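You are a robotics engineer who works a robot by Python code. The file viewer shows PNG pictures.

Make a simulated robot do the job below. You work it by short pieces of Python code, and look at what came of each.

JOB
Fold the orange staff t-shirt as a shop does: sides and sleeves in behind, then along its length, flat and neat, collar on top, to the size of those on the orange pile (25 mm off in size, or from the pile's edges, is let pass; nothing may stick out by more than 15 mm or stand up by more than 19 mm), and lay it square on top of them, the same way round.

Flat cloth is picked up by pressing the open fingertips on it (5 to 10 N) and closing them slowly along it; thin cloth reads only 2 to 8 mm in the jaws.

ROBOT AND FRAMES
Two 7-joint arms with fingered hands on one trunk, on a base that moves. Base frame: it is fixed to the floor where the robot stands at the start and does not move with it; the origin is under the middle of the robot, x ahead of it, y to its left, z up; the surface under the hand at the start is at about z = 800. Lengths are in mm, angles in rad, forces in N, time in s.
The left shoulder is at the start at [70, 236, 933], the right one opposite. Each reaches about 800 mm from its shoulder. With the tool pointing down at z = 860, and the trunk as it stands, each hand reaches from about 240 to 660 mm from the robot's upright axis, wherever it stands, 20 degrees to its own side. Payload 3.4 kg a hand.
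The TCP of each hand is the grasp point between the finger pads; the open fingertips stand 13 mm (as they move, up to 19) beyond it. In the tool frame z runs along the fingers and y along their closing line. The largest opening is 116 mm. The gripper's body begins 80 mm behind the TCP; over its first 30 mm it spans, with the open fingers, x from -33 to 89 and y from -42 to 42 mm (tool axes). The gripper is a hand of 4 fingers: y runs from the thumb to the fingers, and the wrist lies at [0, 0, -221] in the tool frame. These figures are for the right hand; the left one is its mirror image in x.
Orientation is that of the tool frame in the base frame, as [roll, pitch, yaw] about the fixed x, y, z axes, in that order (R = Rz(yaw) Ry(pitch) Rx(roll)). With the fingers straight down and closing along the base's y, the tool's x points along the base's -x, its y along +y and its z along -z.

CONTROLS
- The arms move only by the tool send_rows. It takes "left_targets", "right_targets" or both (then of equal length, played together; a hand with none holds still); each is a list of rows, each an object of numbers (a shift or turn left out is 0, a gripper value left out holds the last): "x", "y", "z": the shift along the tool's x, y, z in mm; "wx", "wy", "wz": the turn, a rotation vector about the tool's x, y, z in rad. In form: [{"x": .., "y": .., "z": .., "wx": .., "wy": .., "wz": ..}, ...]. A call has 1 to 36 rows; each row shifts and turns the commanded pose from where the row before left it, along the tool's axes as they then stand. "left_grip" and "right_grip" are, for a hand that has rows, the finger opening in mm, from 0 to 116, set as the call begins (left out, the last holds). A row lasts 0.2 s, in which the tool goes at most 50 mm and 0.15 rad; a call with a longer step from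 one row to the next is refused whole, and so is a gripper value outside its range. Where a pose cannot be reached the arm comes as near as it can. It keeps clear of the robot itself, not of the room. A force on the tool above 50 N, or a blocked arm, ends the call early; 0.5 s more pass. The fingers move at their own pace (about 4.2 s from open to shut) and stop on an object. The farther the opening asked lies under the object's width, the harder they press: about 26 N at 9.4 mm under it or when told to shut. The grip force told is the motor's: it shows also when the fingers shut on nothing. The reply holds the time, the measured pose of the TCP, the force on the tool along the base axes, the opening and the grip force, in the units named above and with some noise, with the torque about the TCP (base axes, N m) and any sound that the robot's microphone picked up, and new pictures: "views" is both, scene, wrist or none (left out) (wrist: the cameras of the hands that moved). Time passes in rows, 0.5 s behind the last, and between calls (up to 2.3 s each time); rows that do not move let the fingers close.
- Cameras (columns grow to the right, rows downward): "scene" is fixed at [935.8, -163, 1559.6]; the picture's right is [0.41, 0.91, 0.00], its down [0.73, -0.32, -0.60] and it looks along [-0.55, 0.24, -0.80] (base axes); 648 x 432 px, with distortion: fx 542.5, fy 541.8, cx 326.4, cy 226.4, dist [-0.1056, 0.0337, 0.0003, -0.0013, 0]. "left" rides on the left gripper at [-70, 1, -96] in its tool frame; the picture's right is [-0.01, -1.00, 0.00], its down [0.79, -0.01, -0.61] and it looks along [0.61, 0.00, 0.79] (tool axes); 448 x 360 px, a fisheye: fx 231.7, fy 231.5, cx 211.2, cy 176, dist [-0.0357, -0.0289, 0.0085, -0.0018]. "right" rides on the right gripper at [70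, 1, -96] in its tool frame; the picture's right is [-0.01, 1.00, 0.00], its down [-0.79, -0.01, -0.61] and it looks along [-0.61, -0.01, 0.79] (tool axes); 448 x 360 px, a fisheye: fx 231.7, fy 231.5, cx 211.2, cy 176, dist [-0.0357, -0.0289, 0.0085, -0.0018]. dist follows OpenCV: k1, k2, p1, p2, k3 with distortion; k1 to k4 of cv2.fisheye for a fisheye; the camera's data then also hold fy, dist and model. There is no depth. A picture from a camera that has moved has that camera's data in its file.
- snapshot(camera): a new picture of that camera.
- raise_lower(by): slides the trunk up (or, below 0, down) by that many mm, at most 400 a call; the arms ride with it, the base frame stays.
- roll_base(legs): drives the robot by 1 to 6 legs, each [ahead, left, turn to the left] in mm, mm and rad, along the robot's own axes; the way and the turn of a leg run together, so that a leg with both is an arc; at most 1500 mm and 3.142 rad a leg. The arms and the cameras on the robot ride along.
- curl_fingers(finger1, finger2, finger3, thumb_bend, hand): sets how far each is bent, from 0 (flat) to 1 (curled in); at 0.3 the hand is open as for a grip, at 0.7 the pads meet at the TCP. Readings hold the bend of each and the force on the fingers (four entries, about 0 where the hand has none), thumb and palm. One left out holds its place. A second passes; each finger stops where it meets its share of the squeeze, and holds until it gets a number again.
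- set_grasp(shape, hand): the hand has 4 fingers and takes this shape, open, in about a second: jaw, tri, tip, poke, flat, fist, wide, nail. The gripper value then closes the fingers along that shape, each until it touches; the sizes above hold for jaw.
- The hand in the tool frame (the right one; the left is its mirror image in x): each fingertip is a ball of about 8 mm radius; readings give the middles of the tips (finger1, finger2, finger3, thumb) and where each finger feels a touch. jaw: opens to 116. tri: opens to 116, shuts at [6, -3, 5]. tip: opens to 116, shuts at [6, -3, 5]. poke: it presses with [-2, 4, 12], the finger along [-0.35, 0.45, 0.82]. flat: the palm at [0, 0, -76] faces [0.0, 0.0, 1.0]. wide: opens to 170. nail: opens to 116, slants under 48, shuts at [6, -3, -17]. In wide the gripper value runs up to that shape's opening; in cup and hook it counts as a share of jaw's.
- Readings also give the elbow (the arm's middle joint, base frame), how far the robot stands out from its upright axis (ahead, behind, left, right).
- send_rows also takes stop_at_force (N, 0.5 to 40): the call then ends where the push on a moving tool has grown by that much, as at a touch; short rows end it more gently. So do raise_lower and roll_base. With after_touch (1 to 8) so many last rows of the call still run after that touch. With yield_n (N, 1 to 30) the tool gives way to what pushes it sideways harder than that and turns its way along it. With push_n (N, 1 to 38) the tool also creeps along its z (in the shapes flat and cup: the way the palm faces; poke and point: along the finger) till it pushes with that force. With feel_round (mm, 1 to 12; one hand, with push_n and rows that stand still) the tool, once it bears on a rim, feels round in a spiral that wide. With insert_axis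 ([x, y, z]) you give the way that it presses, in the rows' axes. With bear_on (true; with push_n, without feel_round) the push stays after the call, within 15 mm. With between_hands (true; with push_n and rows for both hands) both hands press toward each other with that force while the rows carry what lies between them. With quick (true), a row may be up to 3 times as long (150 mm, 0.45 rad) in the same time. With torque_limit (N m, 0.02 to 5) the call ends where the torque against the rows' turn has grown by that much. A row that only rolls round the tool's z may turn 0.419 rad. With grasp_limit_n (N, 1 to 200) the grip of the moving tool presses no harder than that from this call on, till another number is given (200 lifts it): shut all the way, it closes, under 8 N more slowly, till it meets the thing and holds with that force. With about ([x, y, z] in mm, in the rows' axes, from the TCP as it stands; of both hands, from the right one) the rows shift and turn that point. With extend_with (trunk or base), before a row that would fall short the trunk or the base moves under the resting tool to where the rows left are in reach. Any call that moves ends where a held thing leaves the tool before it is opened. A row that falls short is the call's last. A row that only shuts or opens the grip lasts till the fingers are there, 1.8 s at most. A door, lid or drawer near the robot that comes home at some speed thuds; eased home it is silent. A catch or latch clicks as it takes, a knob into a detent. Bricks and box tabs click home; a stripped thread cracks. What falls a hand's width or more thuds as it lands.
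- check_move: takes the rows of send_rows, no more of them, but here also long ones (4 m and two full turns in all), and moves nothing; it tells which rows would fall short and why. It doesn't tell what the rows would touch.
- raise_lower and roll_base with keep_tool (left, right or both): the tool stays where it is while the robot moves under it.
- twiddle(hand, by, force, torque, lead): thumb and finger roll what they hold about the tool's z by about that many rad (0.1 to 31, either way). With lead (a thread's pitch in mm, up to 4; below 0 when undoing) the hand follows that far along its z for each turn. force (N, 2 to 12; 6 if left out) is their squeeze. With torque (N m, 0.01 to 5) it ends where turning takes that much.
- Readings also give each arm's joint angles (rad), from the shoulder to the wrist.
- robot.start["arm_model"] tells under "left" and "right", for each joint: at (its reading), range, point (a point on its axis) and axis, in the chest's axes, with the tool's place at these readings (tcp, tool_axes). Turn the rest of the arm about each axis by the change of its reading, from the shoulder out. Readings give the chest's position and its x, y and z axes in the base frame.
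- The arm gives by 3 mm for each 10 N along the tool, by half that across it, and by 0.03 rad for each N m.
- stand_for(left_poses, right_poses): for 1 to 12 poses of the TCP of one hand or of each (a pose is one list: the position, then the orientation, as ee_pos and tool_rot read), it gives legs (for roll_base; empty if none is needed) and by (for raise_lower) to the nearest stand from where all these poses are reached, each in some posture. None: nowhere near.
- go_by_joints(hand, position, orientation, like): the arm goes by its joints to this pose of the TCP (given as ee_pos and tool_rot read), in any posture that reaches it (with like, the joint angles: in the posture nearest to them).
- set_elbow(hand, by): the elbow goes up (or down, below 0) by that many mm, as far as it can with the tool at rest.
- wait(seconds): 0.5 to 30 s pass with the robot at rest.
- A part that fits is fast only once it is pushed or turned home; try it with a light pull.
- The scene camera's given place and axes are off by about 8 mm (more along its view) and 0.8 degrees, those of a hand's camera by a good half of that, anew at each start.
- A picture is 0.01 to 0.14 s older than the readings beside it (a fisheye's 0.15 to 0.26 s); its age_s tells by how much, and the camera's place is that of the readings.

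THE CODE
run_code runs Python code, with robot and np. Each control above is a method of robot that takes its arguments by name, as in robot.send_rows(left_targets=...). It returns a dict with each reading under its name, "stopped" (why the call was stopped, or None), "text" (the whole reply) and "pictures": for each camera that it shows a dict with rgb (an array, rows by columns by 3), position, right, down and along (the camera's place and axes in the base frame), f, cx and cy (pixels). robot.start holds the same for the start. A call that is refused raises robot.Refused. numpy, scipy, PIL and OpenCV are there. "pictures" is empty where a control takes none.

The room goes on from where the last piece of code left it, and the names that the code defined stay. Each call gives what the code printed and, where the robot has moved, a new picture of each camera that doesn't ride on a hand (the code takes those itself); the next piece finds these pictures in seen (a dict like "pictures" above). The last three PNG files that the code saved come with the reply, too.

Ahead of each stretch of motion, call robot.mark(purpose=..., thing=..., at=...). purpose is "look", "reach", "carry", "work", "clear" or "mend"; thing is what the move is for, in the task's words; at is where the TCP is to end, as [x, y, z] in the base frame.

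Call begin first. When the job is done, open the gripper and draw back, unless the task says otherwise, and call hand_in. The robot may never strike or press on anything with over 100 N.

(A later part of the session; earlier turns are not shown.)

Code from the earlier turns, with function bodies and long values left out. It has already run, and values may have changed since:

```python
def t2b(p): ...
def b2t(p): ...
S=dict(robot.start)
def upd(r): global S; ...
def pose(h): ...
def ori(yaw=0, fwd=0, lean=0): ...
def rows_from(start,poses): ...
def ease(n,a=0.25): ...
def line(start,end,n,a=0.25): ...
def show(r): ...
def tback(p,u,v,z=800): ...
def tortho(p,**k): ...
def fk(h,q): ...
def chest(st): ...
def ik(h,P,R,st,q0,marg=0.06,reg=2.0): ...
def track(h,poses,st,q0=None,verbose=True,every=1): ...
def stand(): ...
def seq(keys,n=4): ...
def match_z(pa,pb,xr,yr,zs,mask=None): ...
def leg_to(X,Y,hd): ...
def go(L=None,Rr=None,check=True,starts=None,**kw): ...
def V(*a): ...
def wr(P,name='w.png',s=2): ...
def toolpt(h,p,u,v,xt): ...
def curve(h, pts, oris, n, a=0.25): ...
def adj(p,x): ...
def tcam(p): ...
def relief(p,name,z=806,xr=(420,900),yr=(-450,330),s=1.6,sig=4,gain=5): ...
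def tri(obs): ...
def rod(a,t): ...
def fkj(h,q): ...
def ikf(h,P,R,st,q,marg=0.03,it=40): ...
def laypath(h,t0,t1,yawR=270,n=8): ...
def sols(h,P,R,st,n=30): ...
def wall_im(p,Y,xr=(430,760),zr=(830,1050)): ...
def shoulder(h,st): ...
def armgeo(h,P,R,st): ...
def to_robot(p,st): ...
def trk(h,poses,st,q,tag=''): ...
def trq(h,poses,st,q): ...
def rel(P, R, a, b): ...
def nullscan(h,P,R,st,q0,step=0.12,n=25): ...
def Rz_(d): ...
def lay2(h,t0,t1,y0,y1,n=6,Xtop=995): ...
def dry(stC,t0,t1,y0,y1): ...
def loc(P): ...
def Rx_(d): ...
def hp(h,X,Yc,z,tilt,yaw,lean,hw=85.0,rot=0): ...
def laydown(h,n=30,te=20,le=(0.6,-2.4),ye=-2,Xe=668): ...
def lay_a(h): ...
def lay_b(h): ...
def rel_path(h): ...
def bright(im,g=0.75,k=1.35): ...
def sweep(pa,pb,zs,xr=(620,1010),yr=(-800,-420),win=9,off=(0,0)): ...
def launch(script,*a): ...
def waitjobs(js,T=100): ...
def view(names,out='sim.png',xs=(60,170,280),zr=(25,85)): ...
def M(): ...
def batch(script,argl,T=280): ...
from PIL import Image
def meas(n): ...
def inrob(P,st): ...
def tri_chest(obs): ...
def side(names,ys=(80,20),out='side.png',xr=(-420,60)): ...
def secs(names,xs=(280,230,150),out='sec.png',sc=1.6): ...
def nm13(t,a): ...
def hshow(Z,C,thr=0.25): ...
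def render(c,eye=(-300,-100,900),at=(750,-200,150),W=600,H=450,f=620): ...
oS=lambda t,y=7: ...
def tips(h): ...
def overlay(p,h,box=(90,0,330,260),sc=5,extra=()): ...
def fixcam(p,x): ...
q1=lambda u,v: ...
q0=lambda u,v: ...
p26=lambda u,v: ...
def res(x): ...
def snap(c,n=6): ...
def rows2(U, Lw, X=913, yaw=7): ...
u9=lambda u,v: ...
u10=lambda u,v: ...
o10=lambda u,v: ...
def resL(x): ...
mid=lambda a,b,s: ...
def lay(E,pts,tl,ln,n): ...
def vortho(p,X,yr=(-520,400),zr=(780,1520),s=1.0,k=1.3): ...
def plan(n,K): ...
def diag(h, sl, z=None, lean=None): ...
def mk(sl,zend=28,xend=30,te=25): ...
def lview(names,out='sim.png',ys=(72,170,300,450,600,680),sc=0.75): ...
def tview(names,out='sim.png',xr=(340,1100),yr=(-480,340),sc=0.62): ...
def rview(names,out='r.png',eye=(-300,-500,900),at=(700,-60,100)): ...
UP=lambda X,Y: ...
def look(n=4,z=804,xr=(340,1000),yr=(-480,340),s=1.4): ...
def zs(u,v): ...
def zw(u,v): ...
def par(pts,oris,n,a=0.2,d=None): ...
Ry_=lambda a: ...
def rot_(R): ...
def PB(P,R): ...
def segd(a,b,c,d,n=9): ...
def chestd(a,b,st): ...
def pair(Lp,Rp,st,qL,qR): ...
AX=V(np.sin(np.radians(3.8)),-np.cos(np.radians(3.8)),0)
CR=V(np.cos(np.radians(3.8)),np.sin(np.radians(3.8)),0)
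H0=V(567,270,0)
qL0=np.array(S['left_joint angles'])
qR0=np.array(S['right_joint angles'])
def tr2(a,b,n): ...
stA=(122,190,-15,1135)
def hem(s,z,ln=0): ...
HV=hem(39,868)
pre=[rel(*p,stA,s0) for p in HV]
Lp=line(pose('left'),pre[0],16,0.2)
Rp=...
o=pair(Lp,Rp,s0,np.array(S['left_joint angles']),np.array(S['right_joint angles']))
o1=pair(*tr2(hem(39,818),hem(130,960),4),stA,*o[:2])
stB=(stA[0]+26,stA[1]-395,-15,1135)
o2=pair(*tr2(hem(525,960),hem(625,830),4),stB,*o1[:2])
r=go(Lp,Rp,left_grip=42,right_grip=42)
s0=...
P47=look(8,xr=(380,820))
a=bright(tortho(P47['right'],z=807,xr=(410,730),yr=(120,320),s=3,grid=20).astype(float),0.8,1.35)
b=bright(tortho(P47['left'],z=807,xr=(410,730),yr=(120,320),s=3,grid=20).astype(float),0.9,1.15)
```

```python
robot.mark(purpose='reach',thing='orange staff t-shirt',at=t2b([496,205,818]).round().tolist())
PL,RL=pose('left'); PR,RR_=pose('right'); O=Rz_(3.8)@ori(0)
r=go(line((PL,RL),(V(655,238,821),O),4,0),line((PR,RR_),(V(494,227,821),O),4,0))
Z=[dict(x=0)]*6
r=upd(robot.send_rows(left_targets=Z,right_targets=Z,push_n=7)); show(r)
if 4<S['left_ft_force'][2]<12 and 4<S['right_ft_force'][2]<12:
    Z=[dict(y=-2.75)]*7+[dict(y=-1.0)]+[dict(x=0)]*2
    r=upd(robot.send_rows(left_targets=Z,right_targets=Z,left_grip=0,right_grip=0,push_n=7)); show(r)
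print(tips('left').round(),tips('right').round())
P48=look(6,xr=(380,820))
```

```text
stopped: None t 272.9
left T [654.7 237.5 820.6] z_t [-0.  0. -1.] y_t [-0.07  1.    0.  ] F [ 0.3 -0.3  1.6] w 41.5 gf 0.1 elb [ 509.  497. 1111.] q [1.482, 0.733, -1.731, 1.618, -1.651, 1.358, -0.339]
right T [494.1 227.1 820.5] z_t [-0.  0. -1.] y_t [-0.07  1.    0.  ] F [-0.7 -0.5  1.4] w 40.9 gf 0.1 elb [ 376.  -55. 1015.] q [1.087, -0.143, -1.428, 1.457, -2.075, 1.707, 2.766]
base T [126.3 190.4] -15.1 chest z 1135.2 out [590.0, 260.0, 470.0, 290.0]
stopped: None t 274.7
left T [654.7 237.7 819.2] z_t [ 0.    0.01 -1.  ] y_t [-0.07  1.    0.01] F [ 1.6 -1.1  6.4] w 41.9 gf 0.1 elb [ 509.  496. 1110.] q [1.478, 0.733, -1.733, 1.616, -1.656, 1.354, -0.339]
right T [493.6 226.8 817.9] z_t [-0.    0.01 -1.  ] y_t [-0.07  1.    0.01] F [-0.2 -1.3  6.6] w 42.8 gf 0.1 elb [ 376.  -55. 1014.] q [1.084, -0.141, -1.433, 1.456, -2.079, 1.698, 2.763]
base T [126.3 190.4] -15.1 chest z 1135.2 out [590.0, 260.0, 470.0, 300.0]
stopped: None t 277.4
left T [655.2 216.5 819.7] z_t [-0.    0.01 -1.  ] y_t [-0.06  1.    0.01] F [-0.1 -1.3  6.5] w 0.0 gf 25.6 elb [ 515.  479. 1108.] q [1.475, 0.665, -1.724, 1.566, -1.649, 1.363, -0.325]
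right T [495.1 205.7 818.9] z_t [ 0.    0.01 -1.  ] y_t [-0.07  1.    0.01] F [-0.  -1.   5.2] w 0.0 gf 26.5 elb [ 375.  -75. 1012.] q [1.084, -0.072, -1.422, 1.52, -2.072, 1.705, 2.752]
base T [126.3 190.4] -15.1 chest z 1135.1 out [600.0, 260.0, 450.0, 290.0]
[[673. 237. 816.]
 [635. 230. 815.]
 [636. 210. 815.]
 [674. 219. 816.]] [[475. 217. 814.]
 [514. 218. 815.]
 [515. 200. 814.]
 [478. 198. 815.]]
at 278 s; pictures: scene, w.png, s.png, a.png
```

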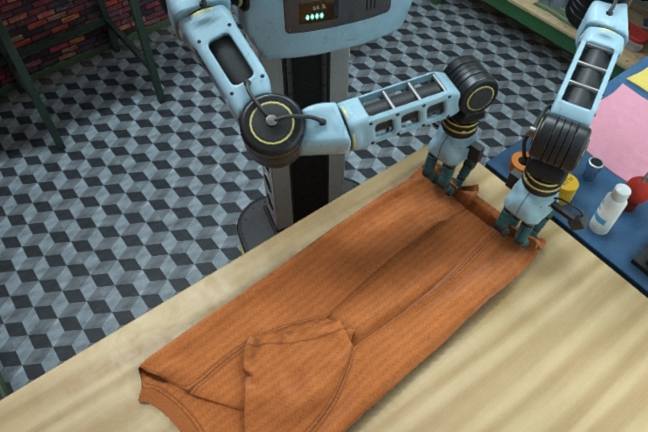

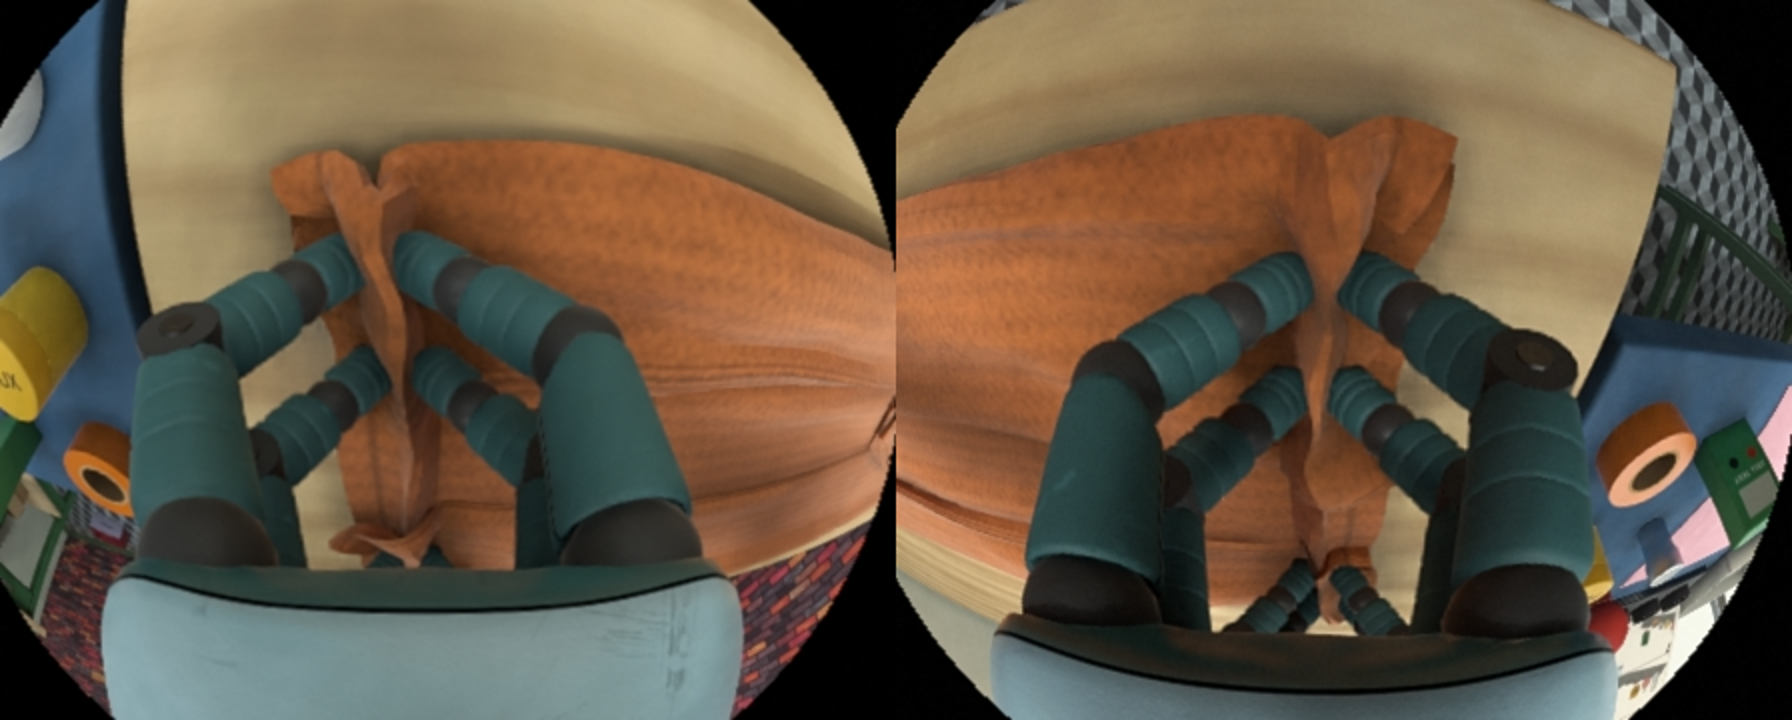

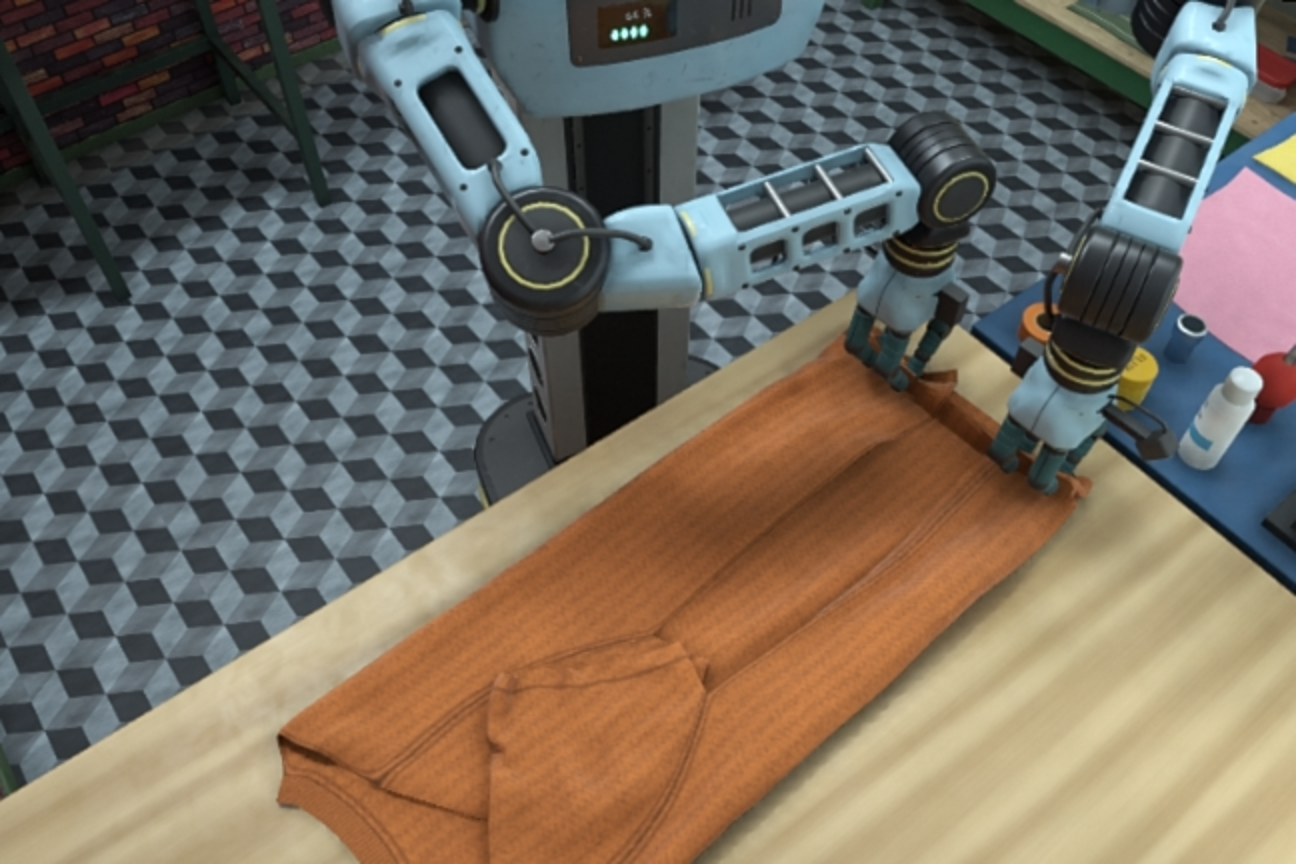

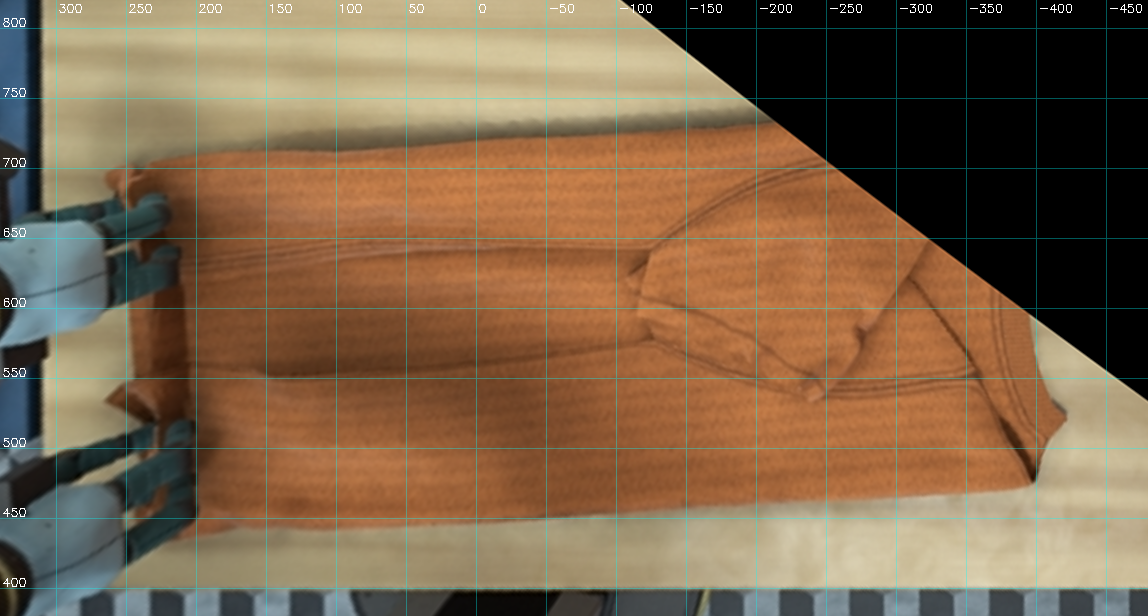

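```python
PL,RL=pose('left'); PR,RR_=pose('right'); sv=lambda P:float((P-H0)[:2]@AX[:2]); cv_=lambda P:float((P-H0)[:2]@CR[:2])
print(sv(PL),sv(PR),cv_(PL),cv_(PR)); G0=(PL.copy(),PR.copy()); s00=(sv(PL)+sv(PR))/2
def hem(s,z,ln=0,dc=0):
    return tuple((V(*(g+AX*(s-s00)+CR*dc)[:2],z),Rz_(3.8)@ori(0,0,ln)) for g in G0)
robot.mark(purpose='work',thing='orange staff t-shirt',at=t2b(hem(588,834)[1][0]).round().tolist())
stA=stand(); RIDE=390; stB=(stA[0]+AX[0]*RIDE,stA[1]+AX[1]*RIDE,stA[2],stA[3])
K=[hem(s00,819),hem(78,868),hem(102,948)]
Lp=par([k[0][0] for k in K],[RL,K[1][0][1],K[2][0][1]],8,0.25,[0,0.4,1]); Rp=par([k[1][0] for k in K],[RR_,K[1][1][1],K[2][1][1]],8,0.25,[0,0.4,1])
o=pair(Lp,Rp,stA,np.array(S['left_joint angles']),np.array(S['right_joint angles'])); print(o[2:])
o2=pair(*tr2(hem(102+RIDE,948),hem(592,834),4),stB,*o[:2]); print(o2[2:],o2[0].round(2)); o3=pair(*tr2(hem(592,834),hem(670,830,-15),3),stB,*o2[:2]); print(o3[2:],o3[0].round(2))
r=go(Lp,Rp)
if r:
    show(upd(robot.roll_base(legs=[leg_to(*stB[:3])])))
print(sv(pose('left')[0]),sv(pose('right')[0]),cv_(pose('left')[0]),cv_(pose('right')[0]))
P49=look(6,xr=(380,820))
```

```text
59.237609092306016 59.42974359369713 84.50872563672831 -75.95913122044219
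(0, 0, 150, 93, array([ 528.,  449., 1159.]), array([ 396., -102., 1060.]))
(0, 0, 148, 114, array([ 552.,  -48., 1105.]), array([ 368., -580., 1012.])) [ 1.47  0.16 -1.69  1.07 -1.59  1.41 -0.32]
(0, 0, 145, 113, array([ 543.,  -74., 1088.]), array([ 363., -600., 1029.])) [ 1.4   0.06 -1.61  0.93 -1.58  1.19 -0.38]
stopped: None t 280.3
left T [658.6 174.8 945.2] z_t [ 0.  0. -1.] y_t [-0.06  1.    0.  ] F [-0.3 -0.5 -0.3] w 0.0 gf 26.2 elb [ 522.  450. 1158.] q [1.665, 0.557, -1.597, 1.51, -1.497, 1.597, -0.29]
right T [498.3 164.6 945.8] z_t [-0. -0. -1.] y_t [-0.06  1.   -0.  ] F [ 0.3 -0.5 -0.4] w 0.0 gf 26.2 elb [ 396. -115. 1105.] q [1.438, 0.052, -1.353, 1.672, -1.684, 1.796, 2.834]
base T [126.3 190.4] -15.1 chest z 1135.2 out [610.0, 260.0, 420.0, 290.0]
stopped: None t 283.4
left T [ 685.  -212.2  945.3] z_t [ 0.  0. -1.] y_t [-0.06  1.    0.  ] F [ 0.3 -0.1 -0.1] w 0.0 gf 26.0 elb [ 549.   62. 1158.] q [1.665, 0.559, -1.597, 1.51, -1.499, 1.597, -0.29]
right T [ 524.4 -222.7  946. ] z_t [-0. -0. -1.] y_t [-0.06  1.   -0.  ] F [ 0.3 -0.6 -0.2] w 0.0 gf 25.7 elb [ 422. -504. 1105.] q [1.438, 0.052, -1.353, 1.674, -1.684, 1.796, 2.836]
base T [ 154.1 -197.5] -15.3 chest z 1135.2 out [610.0, 260.0, 420.0, 290.0]
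488.9983112200436 488.8237617474085 85.81597720928183 -75.16718816052207
at 284 s; pictures: scene, w.png, s.png, a.png
```

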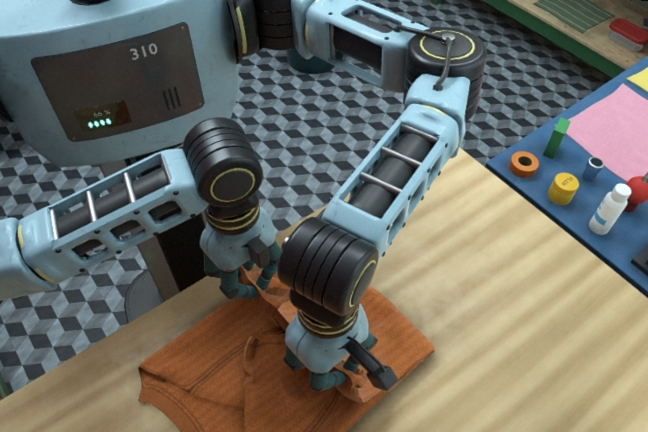

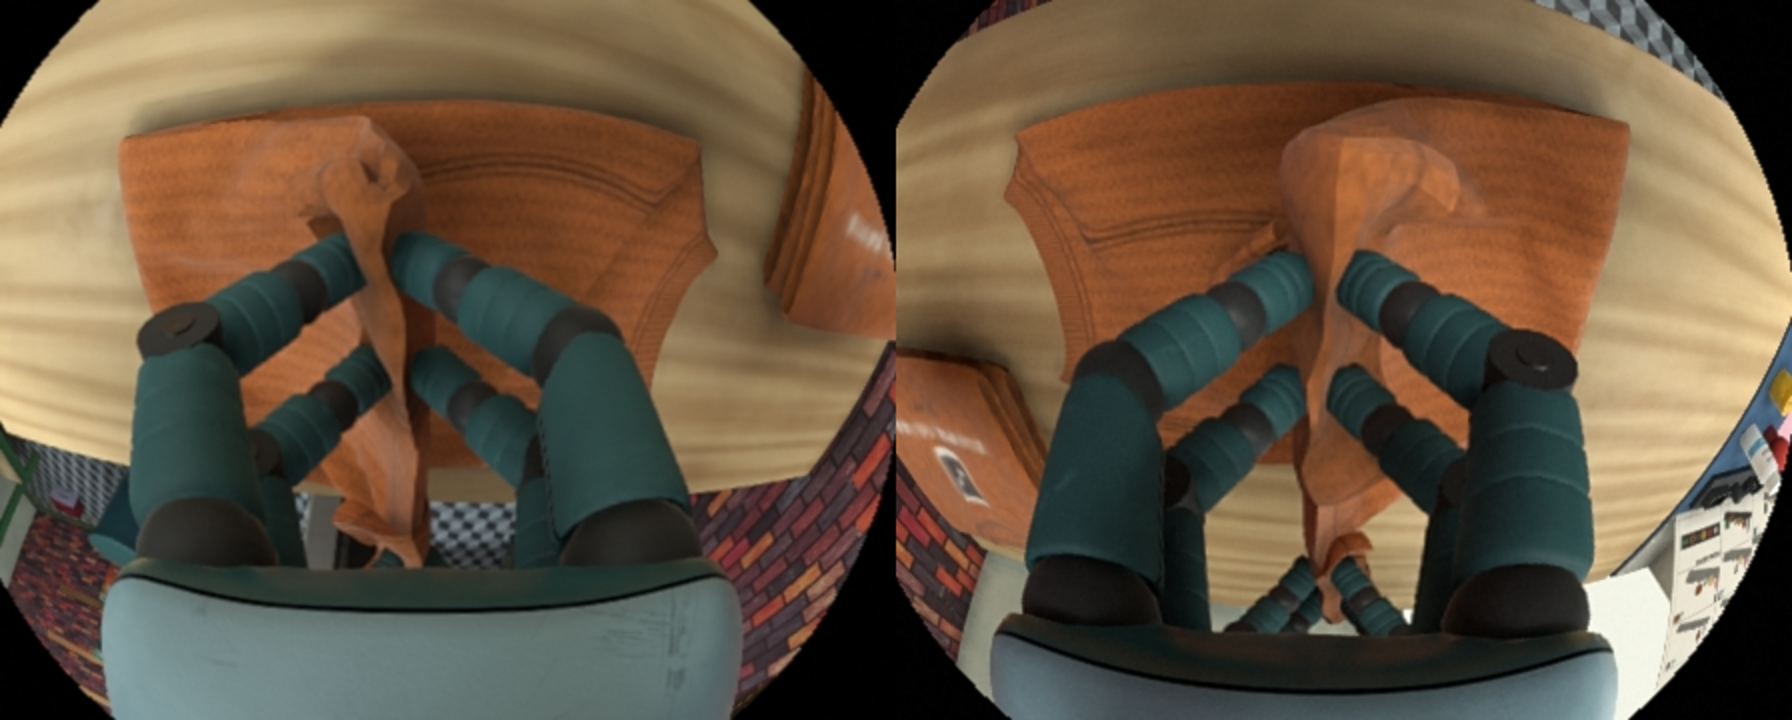

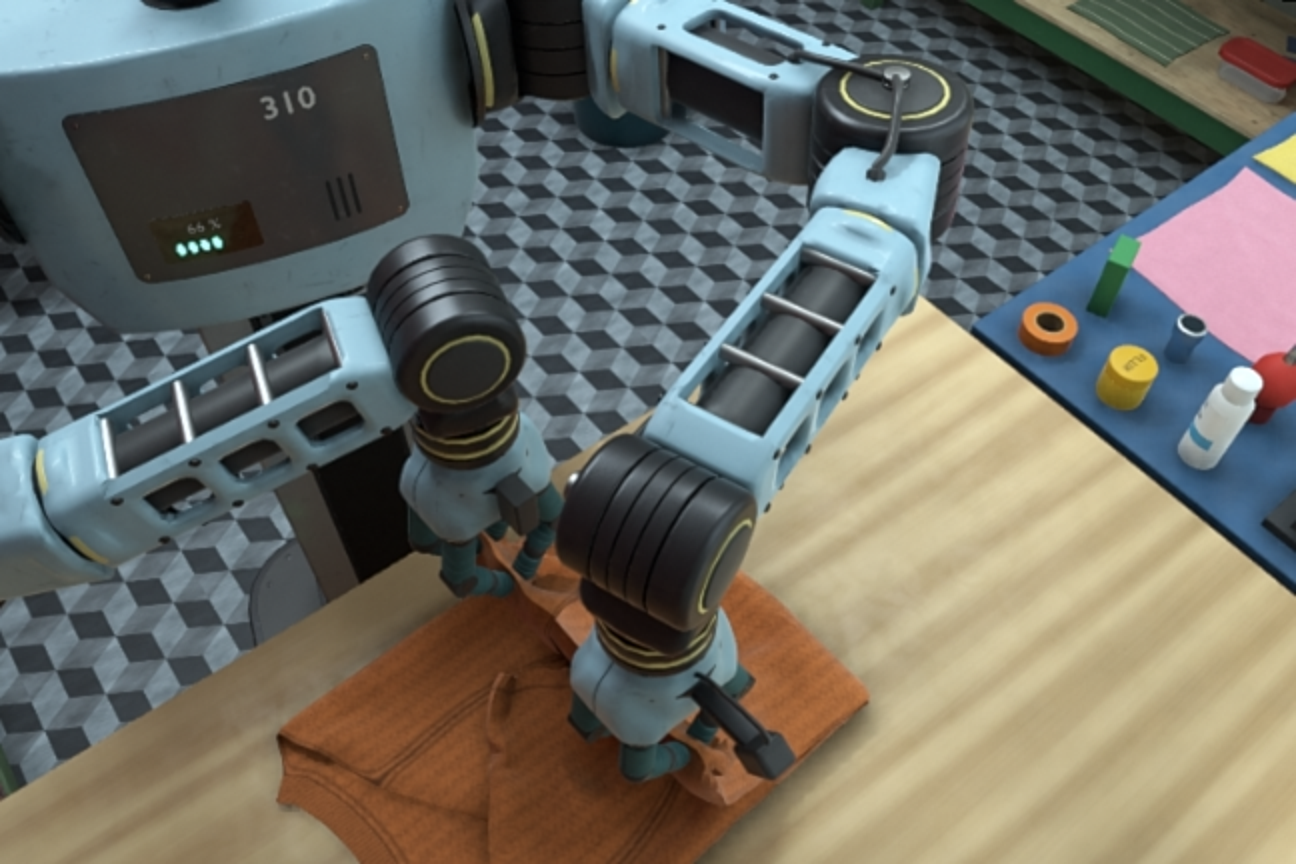

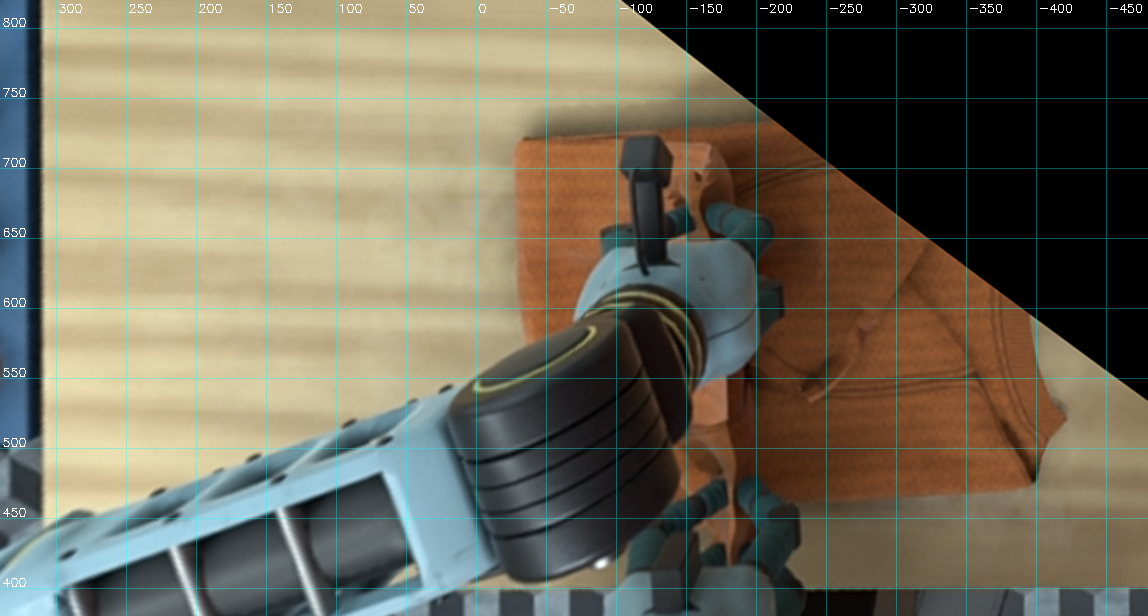

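```python
PL,RL=pose('left'); PR,RR_=pose('right')
K=[None,hem(526,938),hem(566,895),hem(592,838)]; d=[0,0.25,0.62,1]
Lp=par([PL]+[k[0][0] for k in K[1:]],[RL]+[k[0][1] for k in K[1:]],12,0.2,d); Rp=par([PR]+[k[1][0] for k in K[1:]],[RR_]+[k[1][1] for k in K[1:]],12,0.2,d)
r=go(Lp,Rp)
P50=look(8,xr=(380,820))
```

```text
stopped: None t 290.4
left T [ 691.3 -315.4  837.7] z_t [ 0.  0. -1.] y_t [-0.06  1.    0.  ] F [-1.1 -0.4  0.6] w 0.0 gf 25.7 elb [ 546.  -48. 1106.] q [1.48, 0.154, -1.676, 1.061, -1.597, 1.421, -0.326]
right T [ 530.6 -326.2  838. ] z_t [-0. -0. -1.] y_t [-0.06  1.   -0.  ] F [ 0.1 -0.8  1. ] w 0.0 gf 26.3 elb [ 378. -590. 1063.] q [1.29, 0.407, -1.51, 1.827, -1.833, 1.59, 2.655]
base T [ 154.1 -197.5] -15.3 chest z 1134.3 out [650.0, 260.0, 320.0, 370.0]
at 290 s; pictures: scene, w.png, s.png, a.png
```

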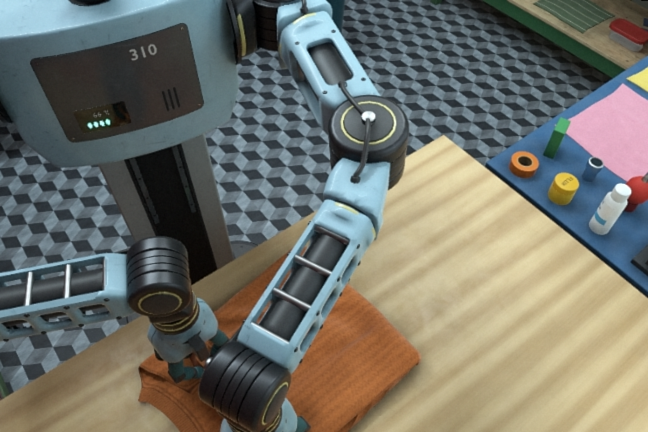

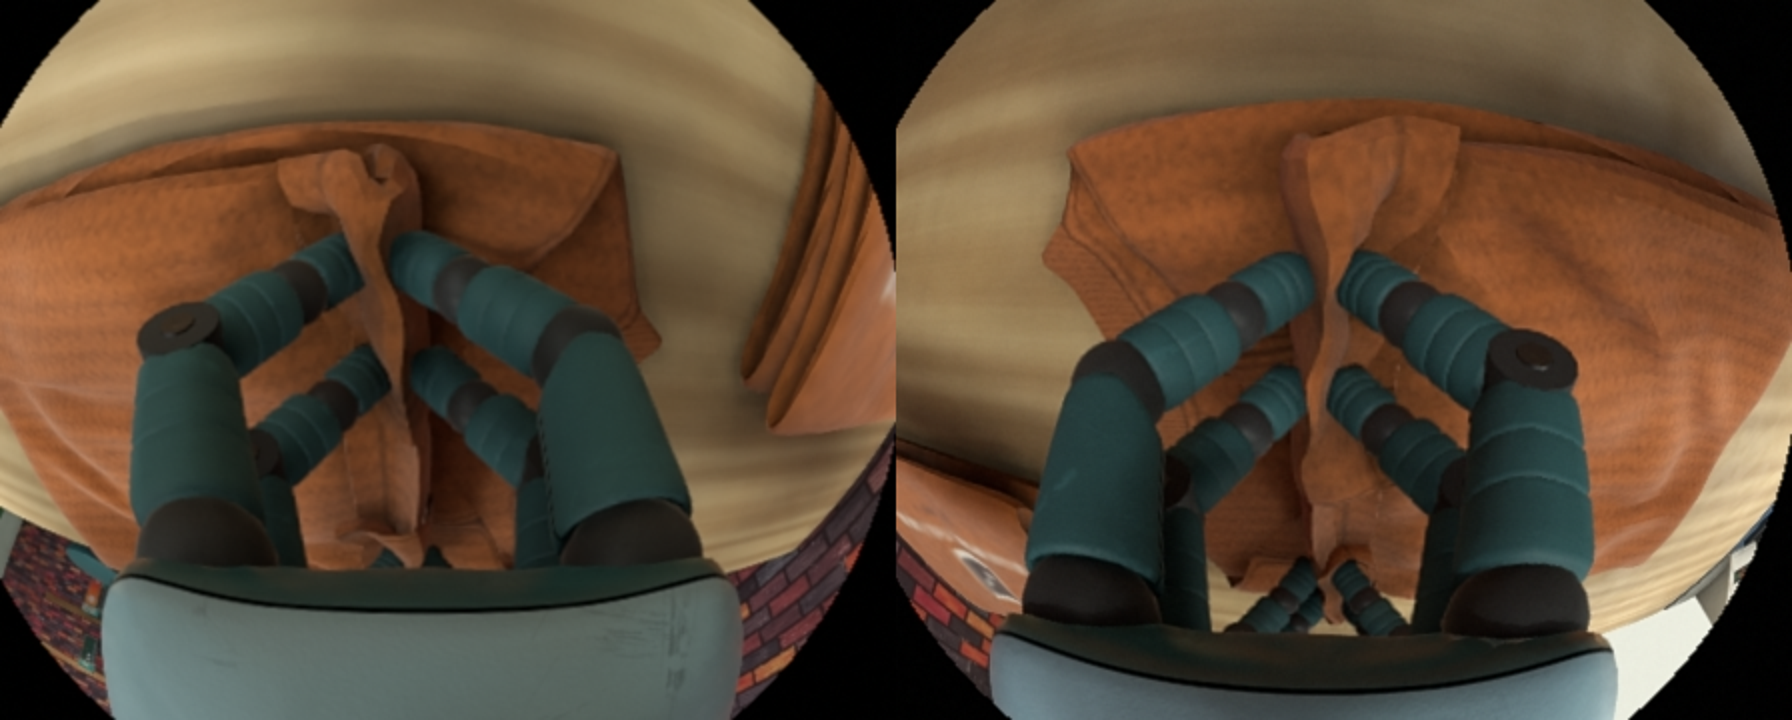

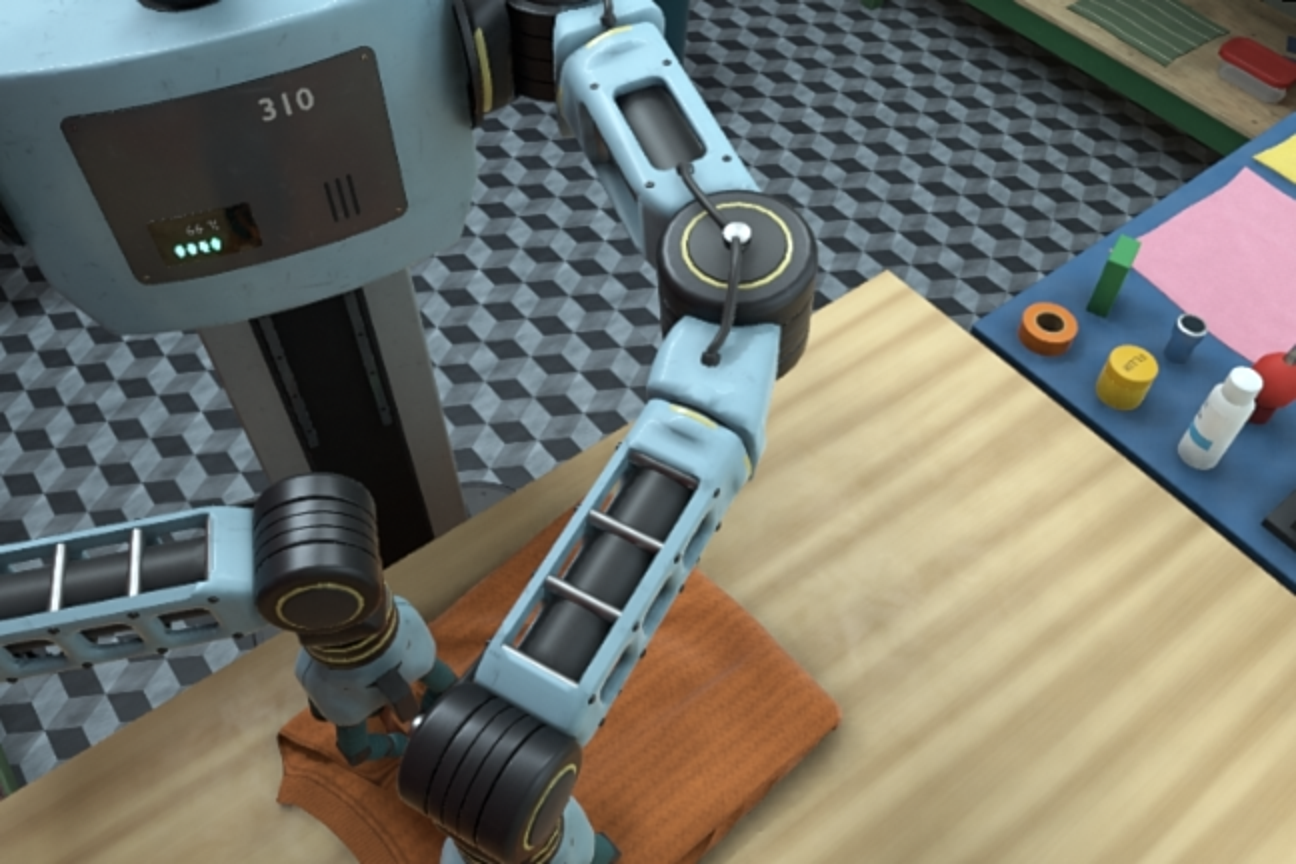

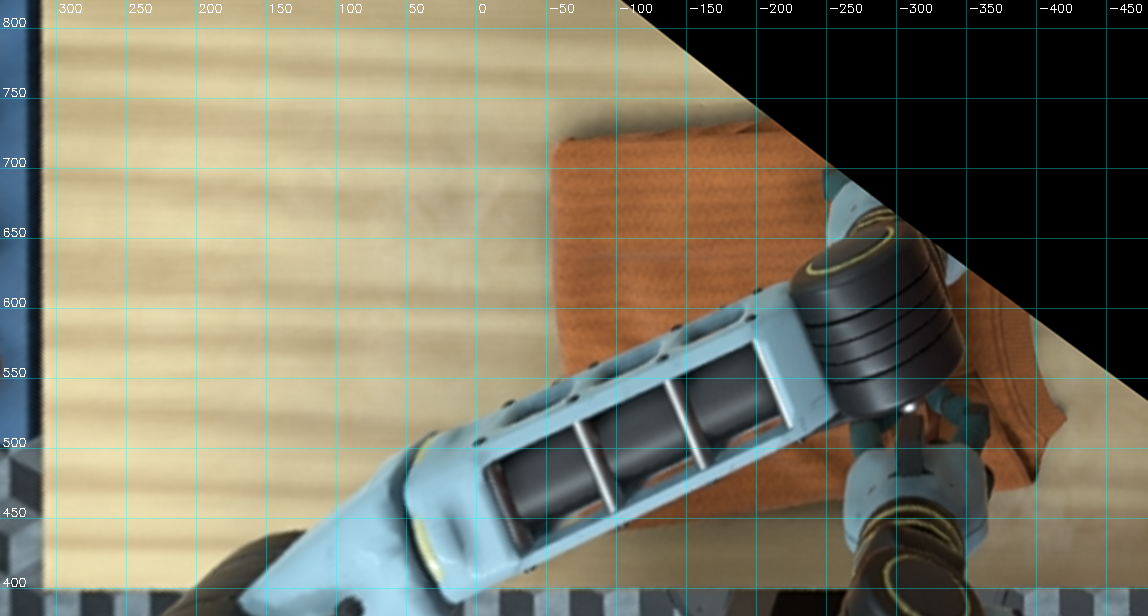

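```python
a=bright(tortho(P50['right'],z=815,xr=(430,780),yr=(-460,-40),s=2,grid=50).astype(float),0.8,1.35); b=bright(tortho(P50['left'],z=815,xr=(430,780),yr=(-460,-40),s=2,grid=50).astype(float),0.9,1.2)
Image.fromarray(np.hstack([b,a])).save('b.png'); print(tips('left').round(),tips('right').round())
a=bright(tortho(P49['right'],z=812,xr=(430,780),yr=(-520,-20),s=1.7,grid=50).astype(float),0.8,1.35); b=bright(tortho(P49['left'],z=812,xr=(430,780),yr=(-520,-20),s=1.7,grid=50).astype(float),0.9,1.2)
Image.fromarray(np.hstack([b,a])).save('a.png')
```

```text
[[ 709. -295.  834.]
 [ 672. -302.  833.]
 [ 673. -321.  832.]
 [ 710. -313.  835.]] [[ 511. -315.  833.]
 [ 549. -315.  833.]
 [ 550. -332.  833.]
 [ 513. -333.  834.]]
at 290 s; pictures: b.png, a.png
```

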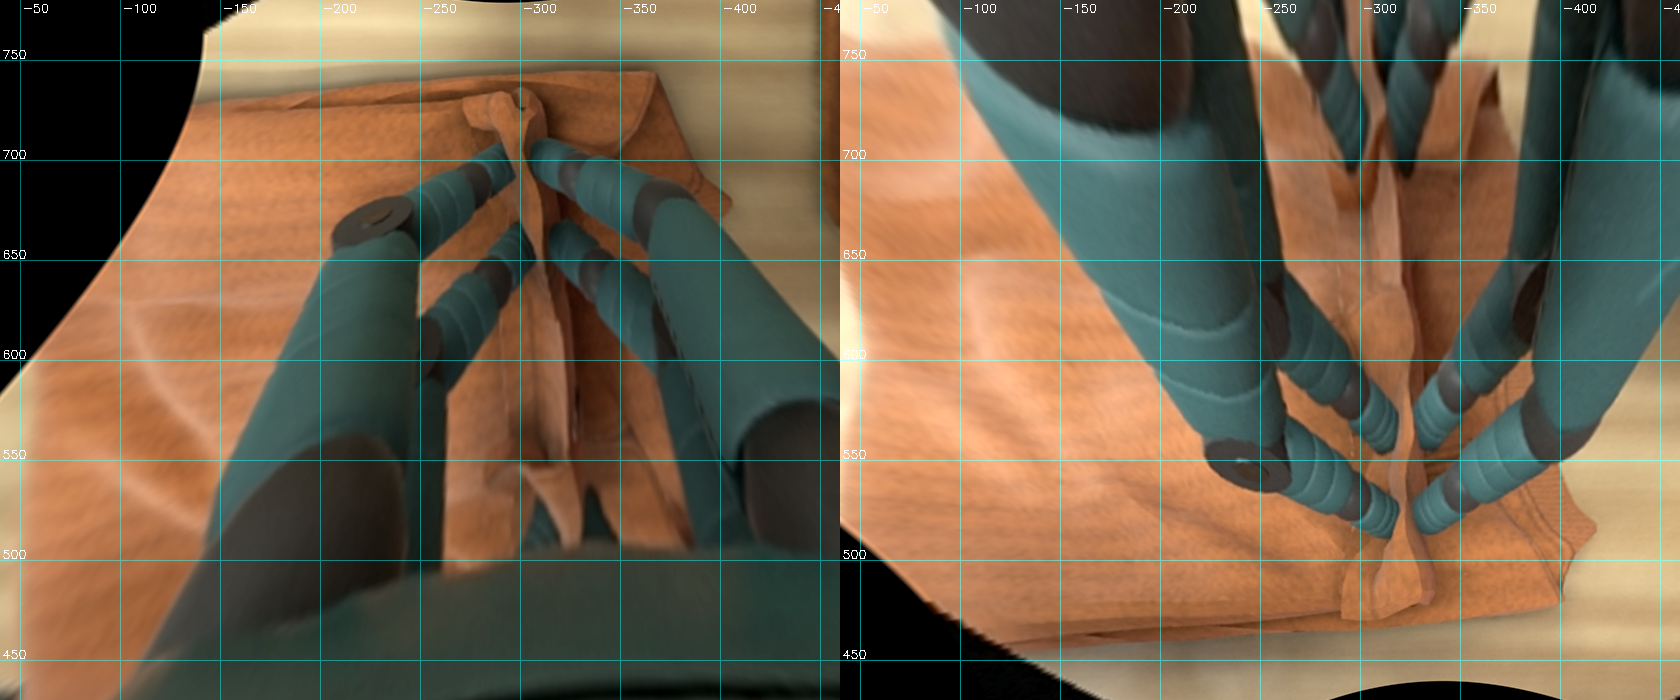

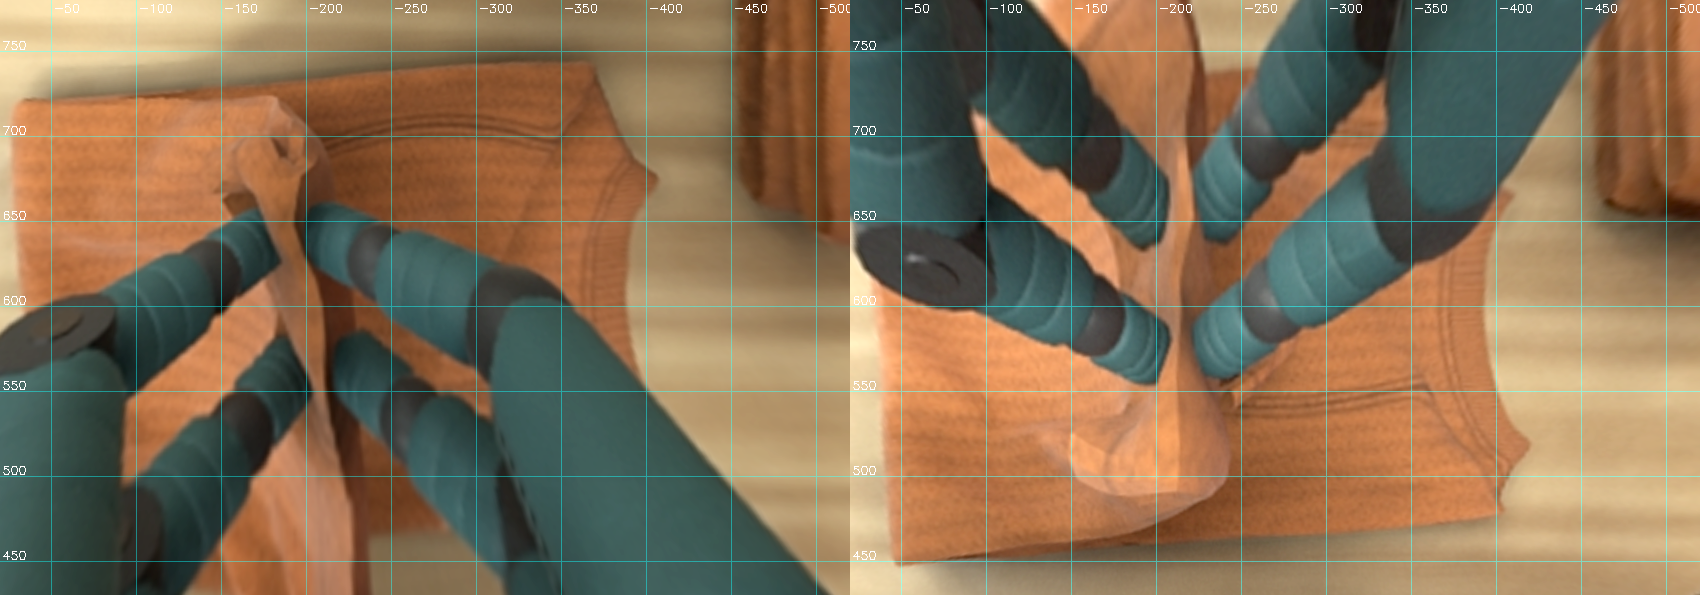

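```python
q=snap('left',16); Image.fromarray(bright(q['rgb'].astype(float),0.85,1.3)[45:290,0:350]).resize((1575,1102),Image.BICUBIC).save('a.png')
q=snap('right',16); Image.fromarray(bright(q['rgb'].astype(float),0.75,1.5)[35:320,60:448]).resize((1552,1140),Image.BICUBIC).save('b.png')
```

```text
at 290 s; pictures: a.png, b.png
```

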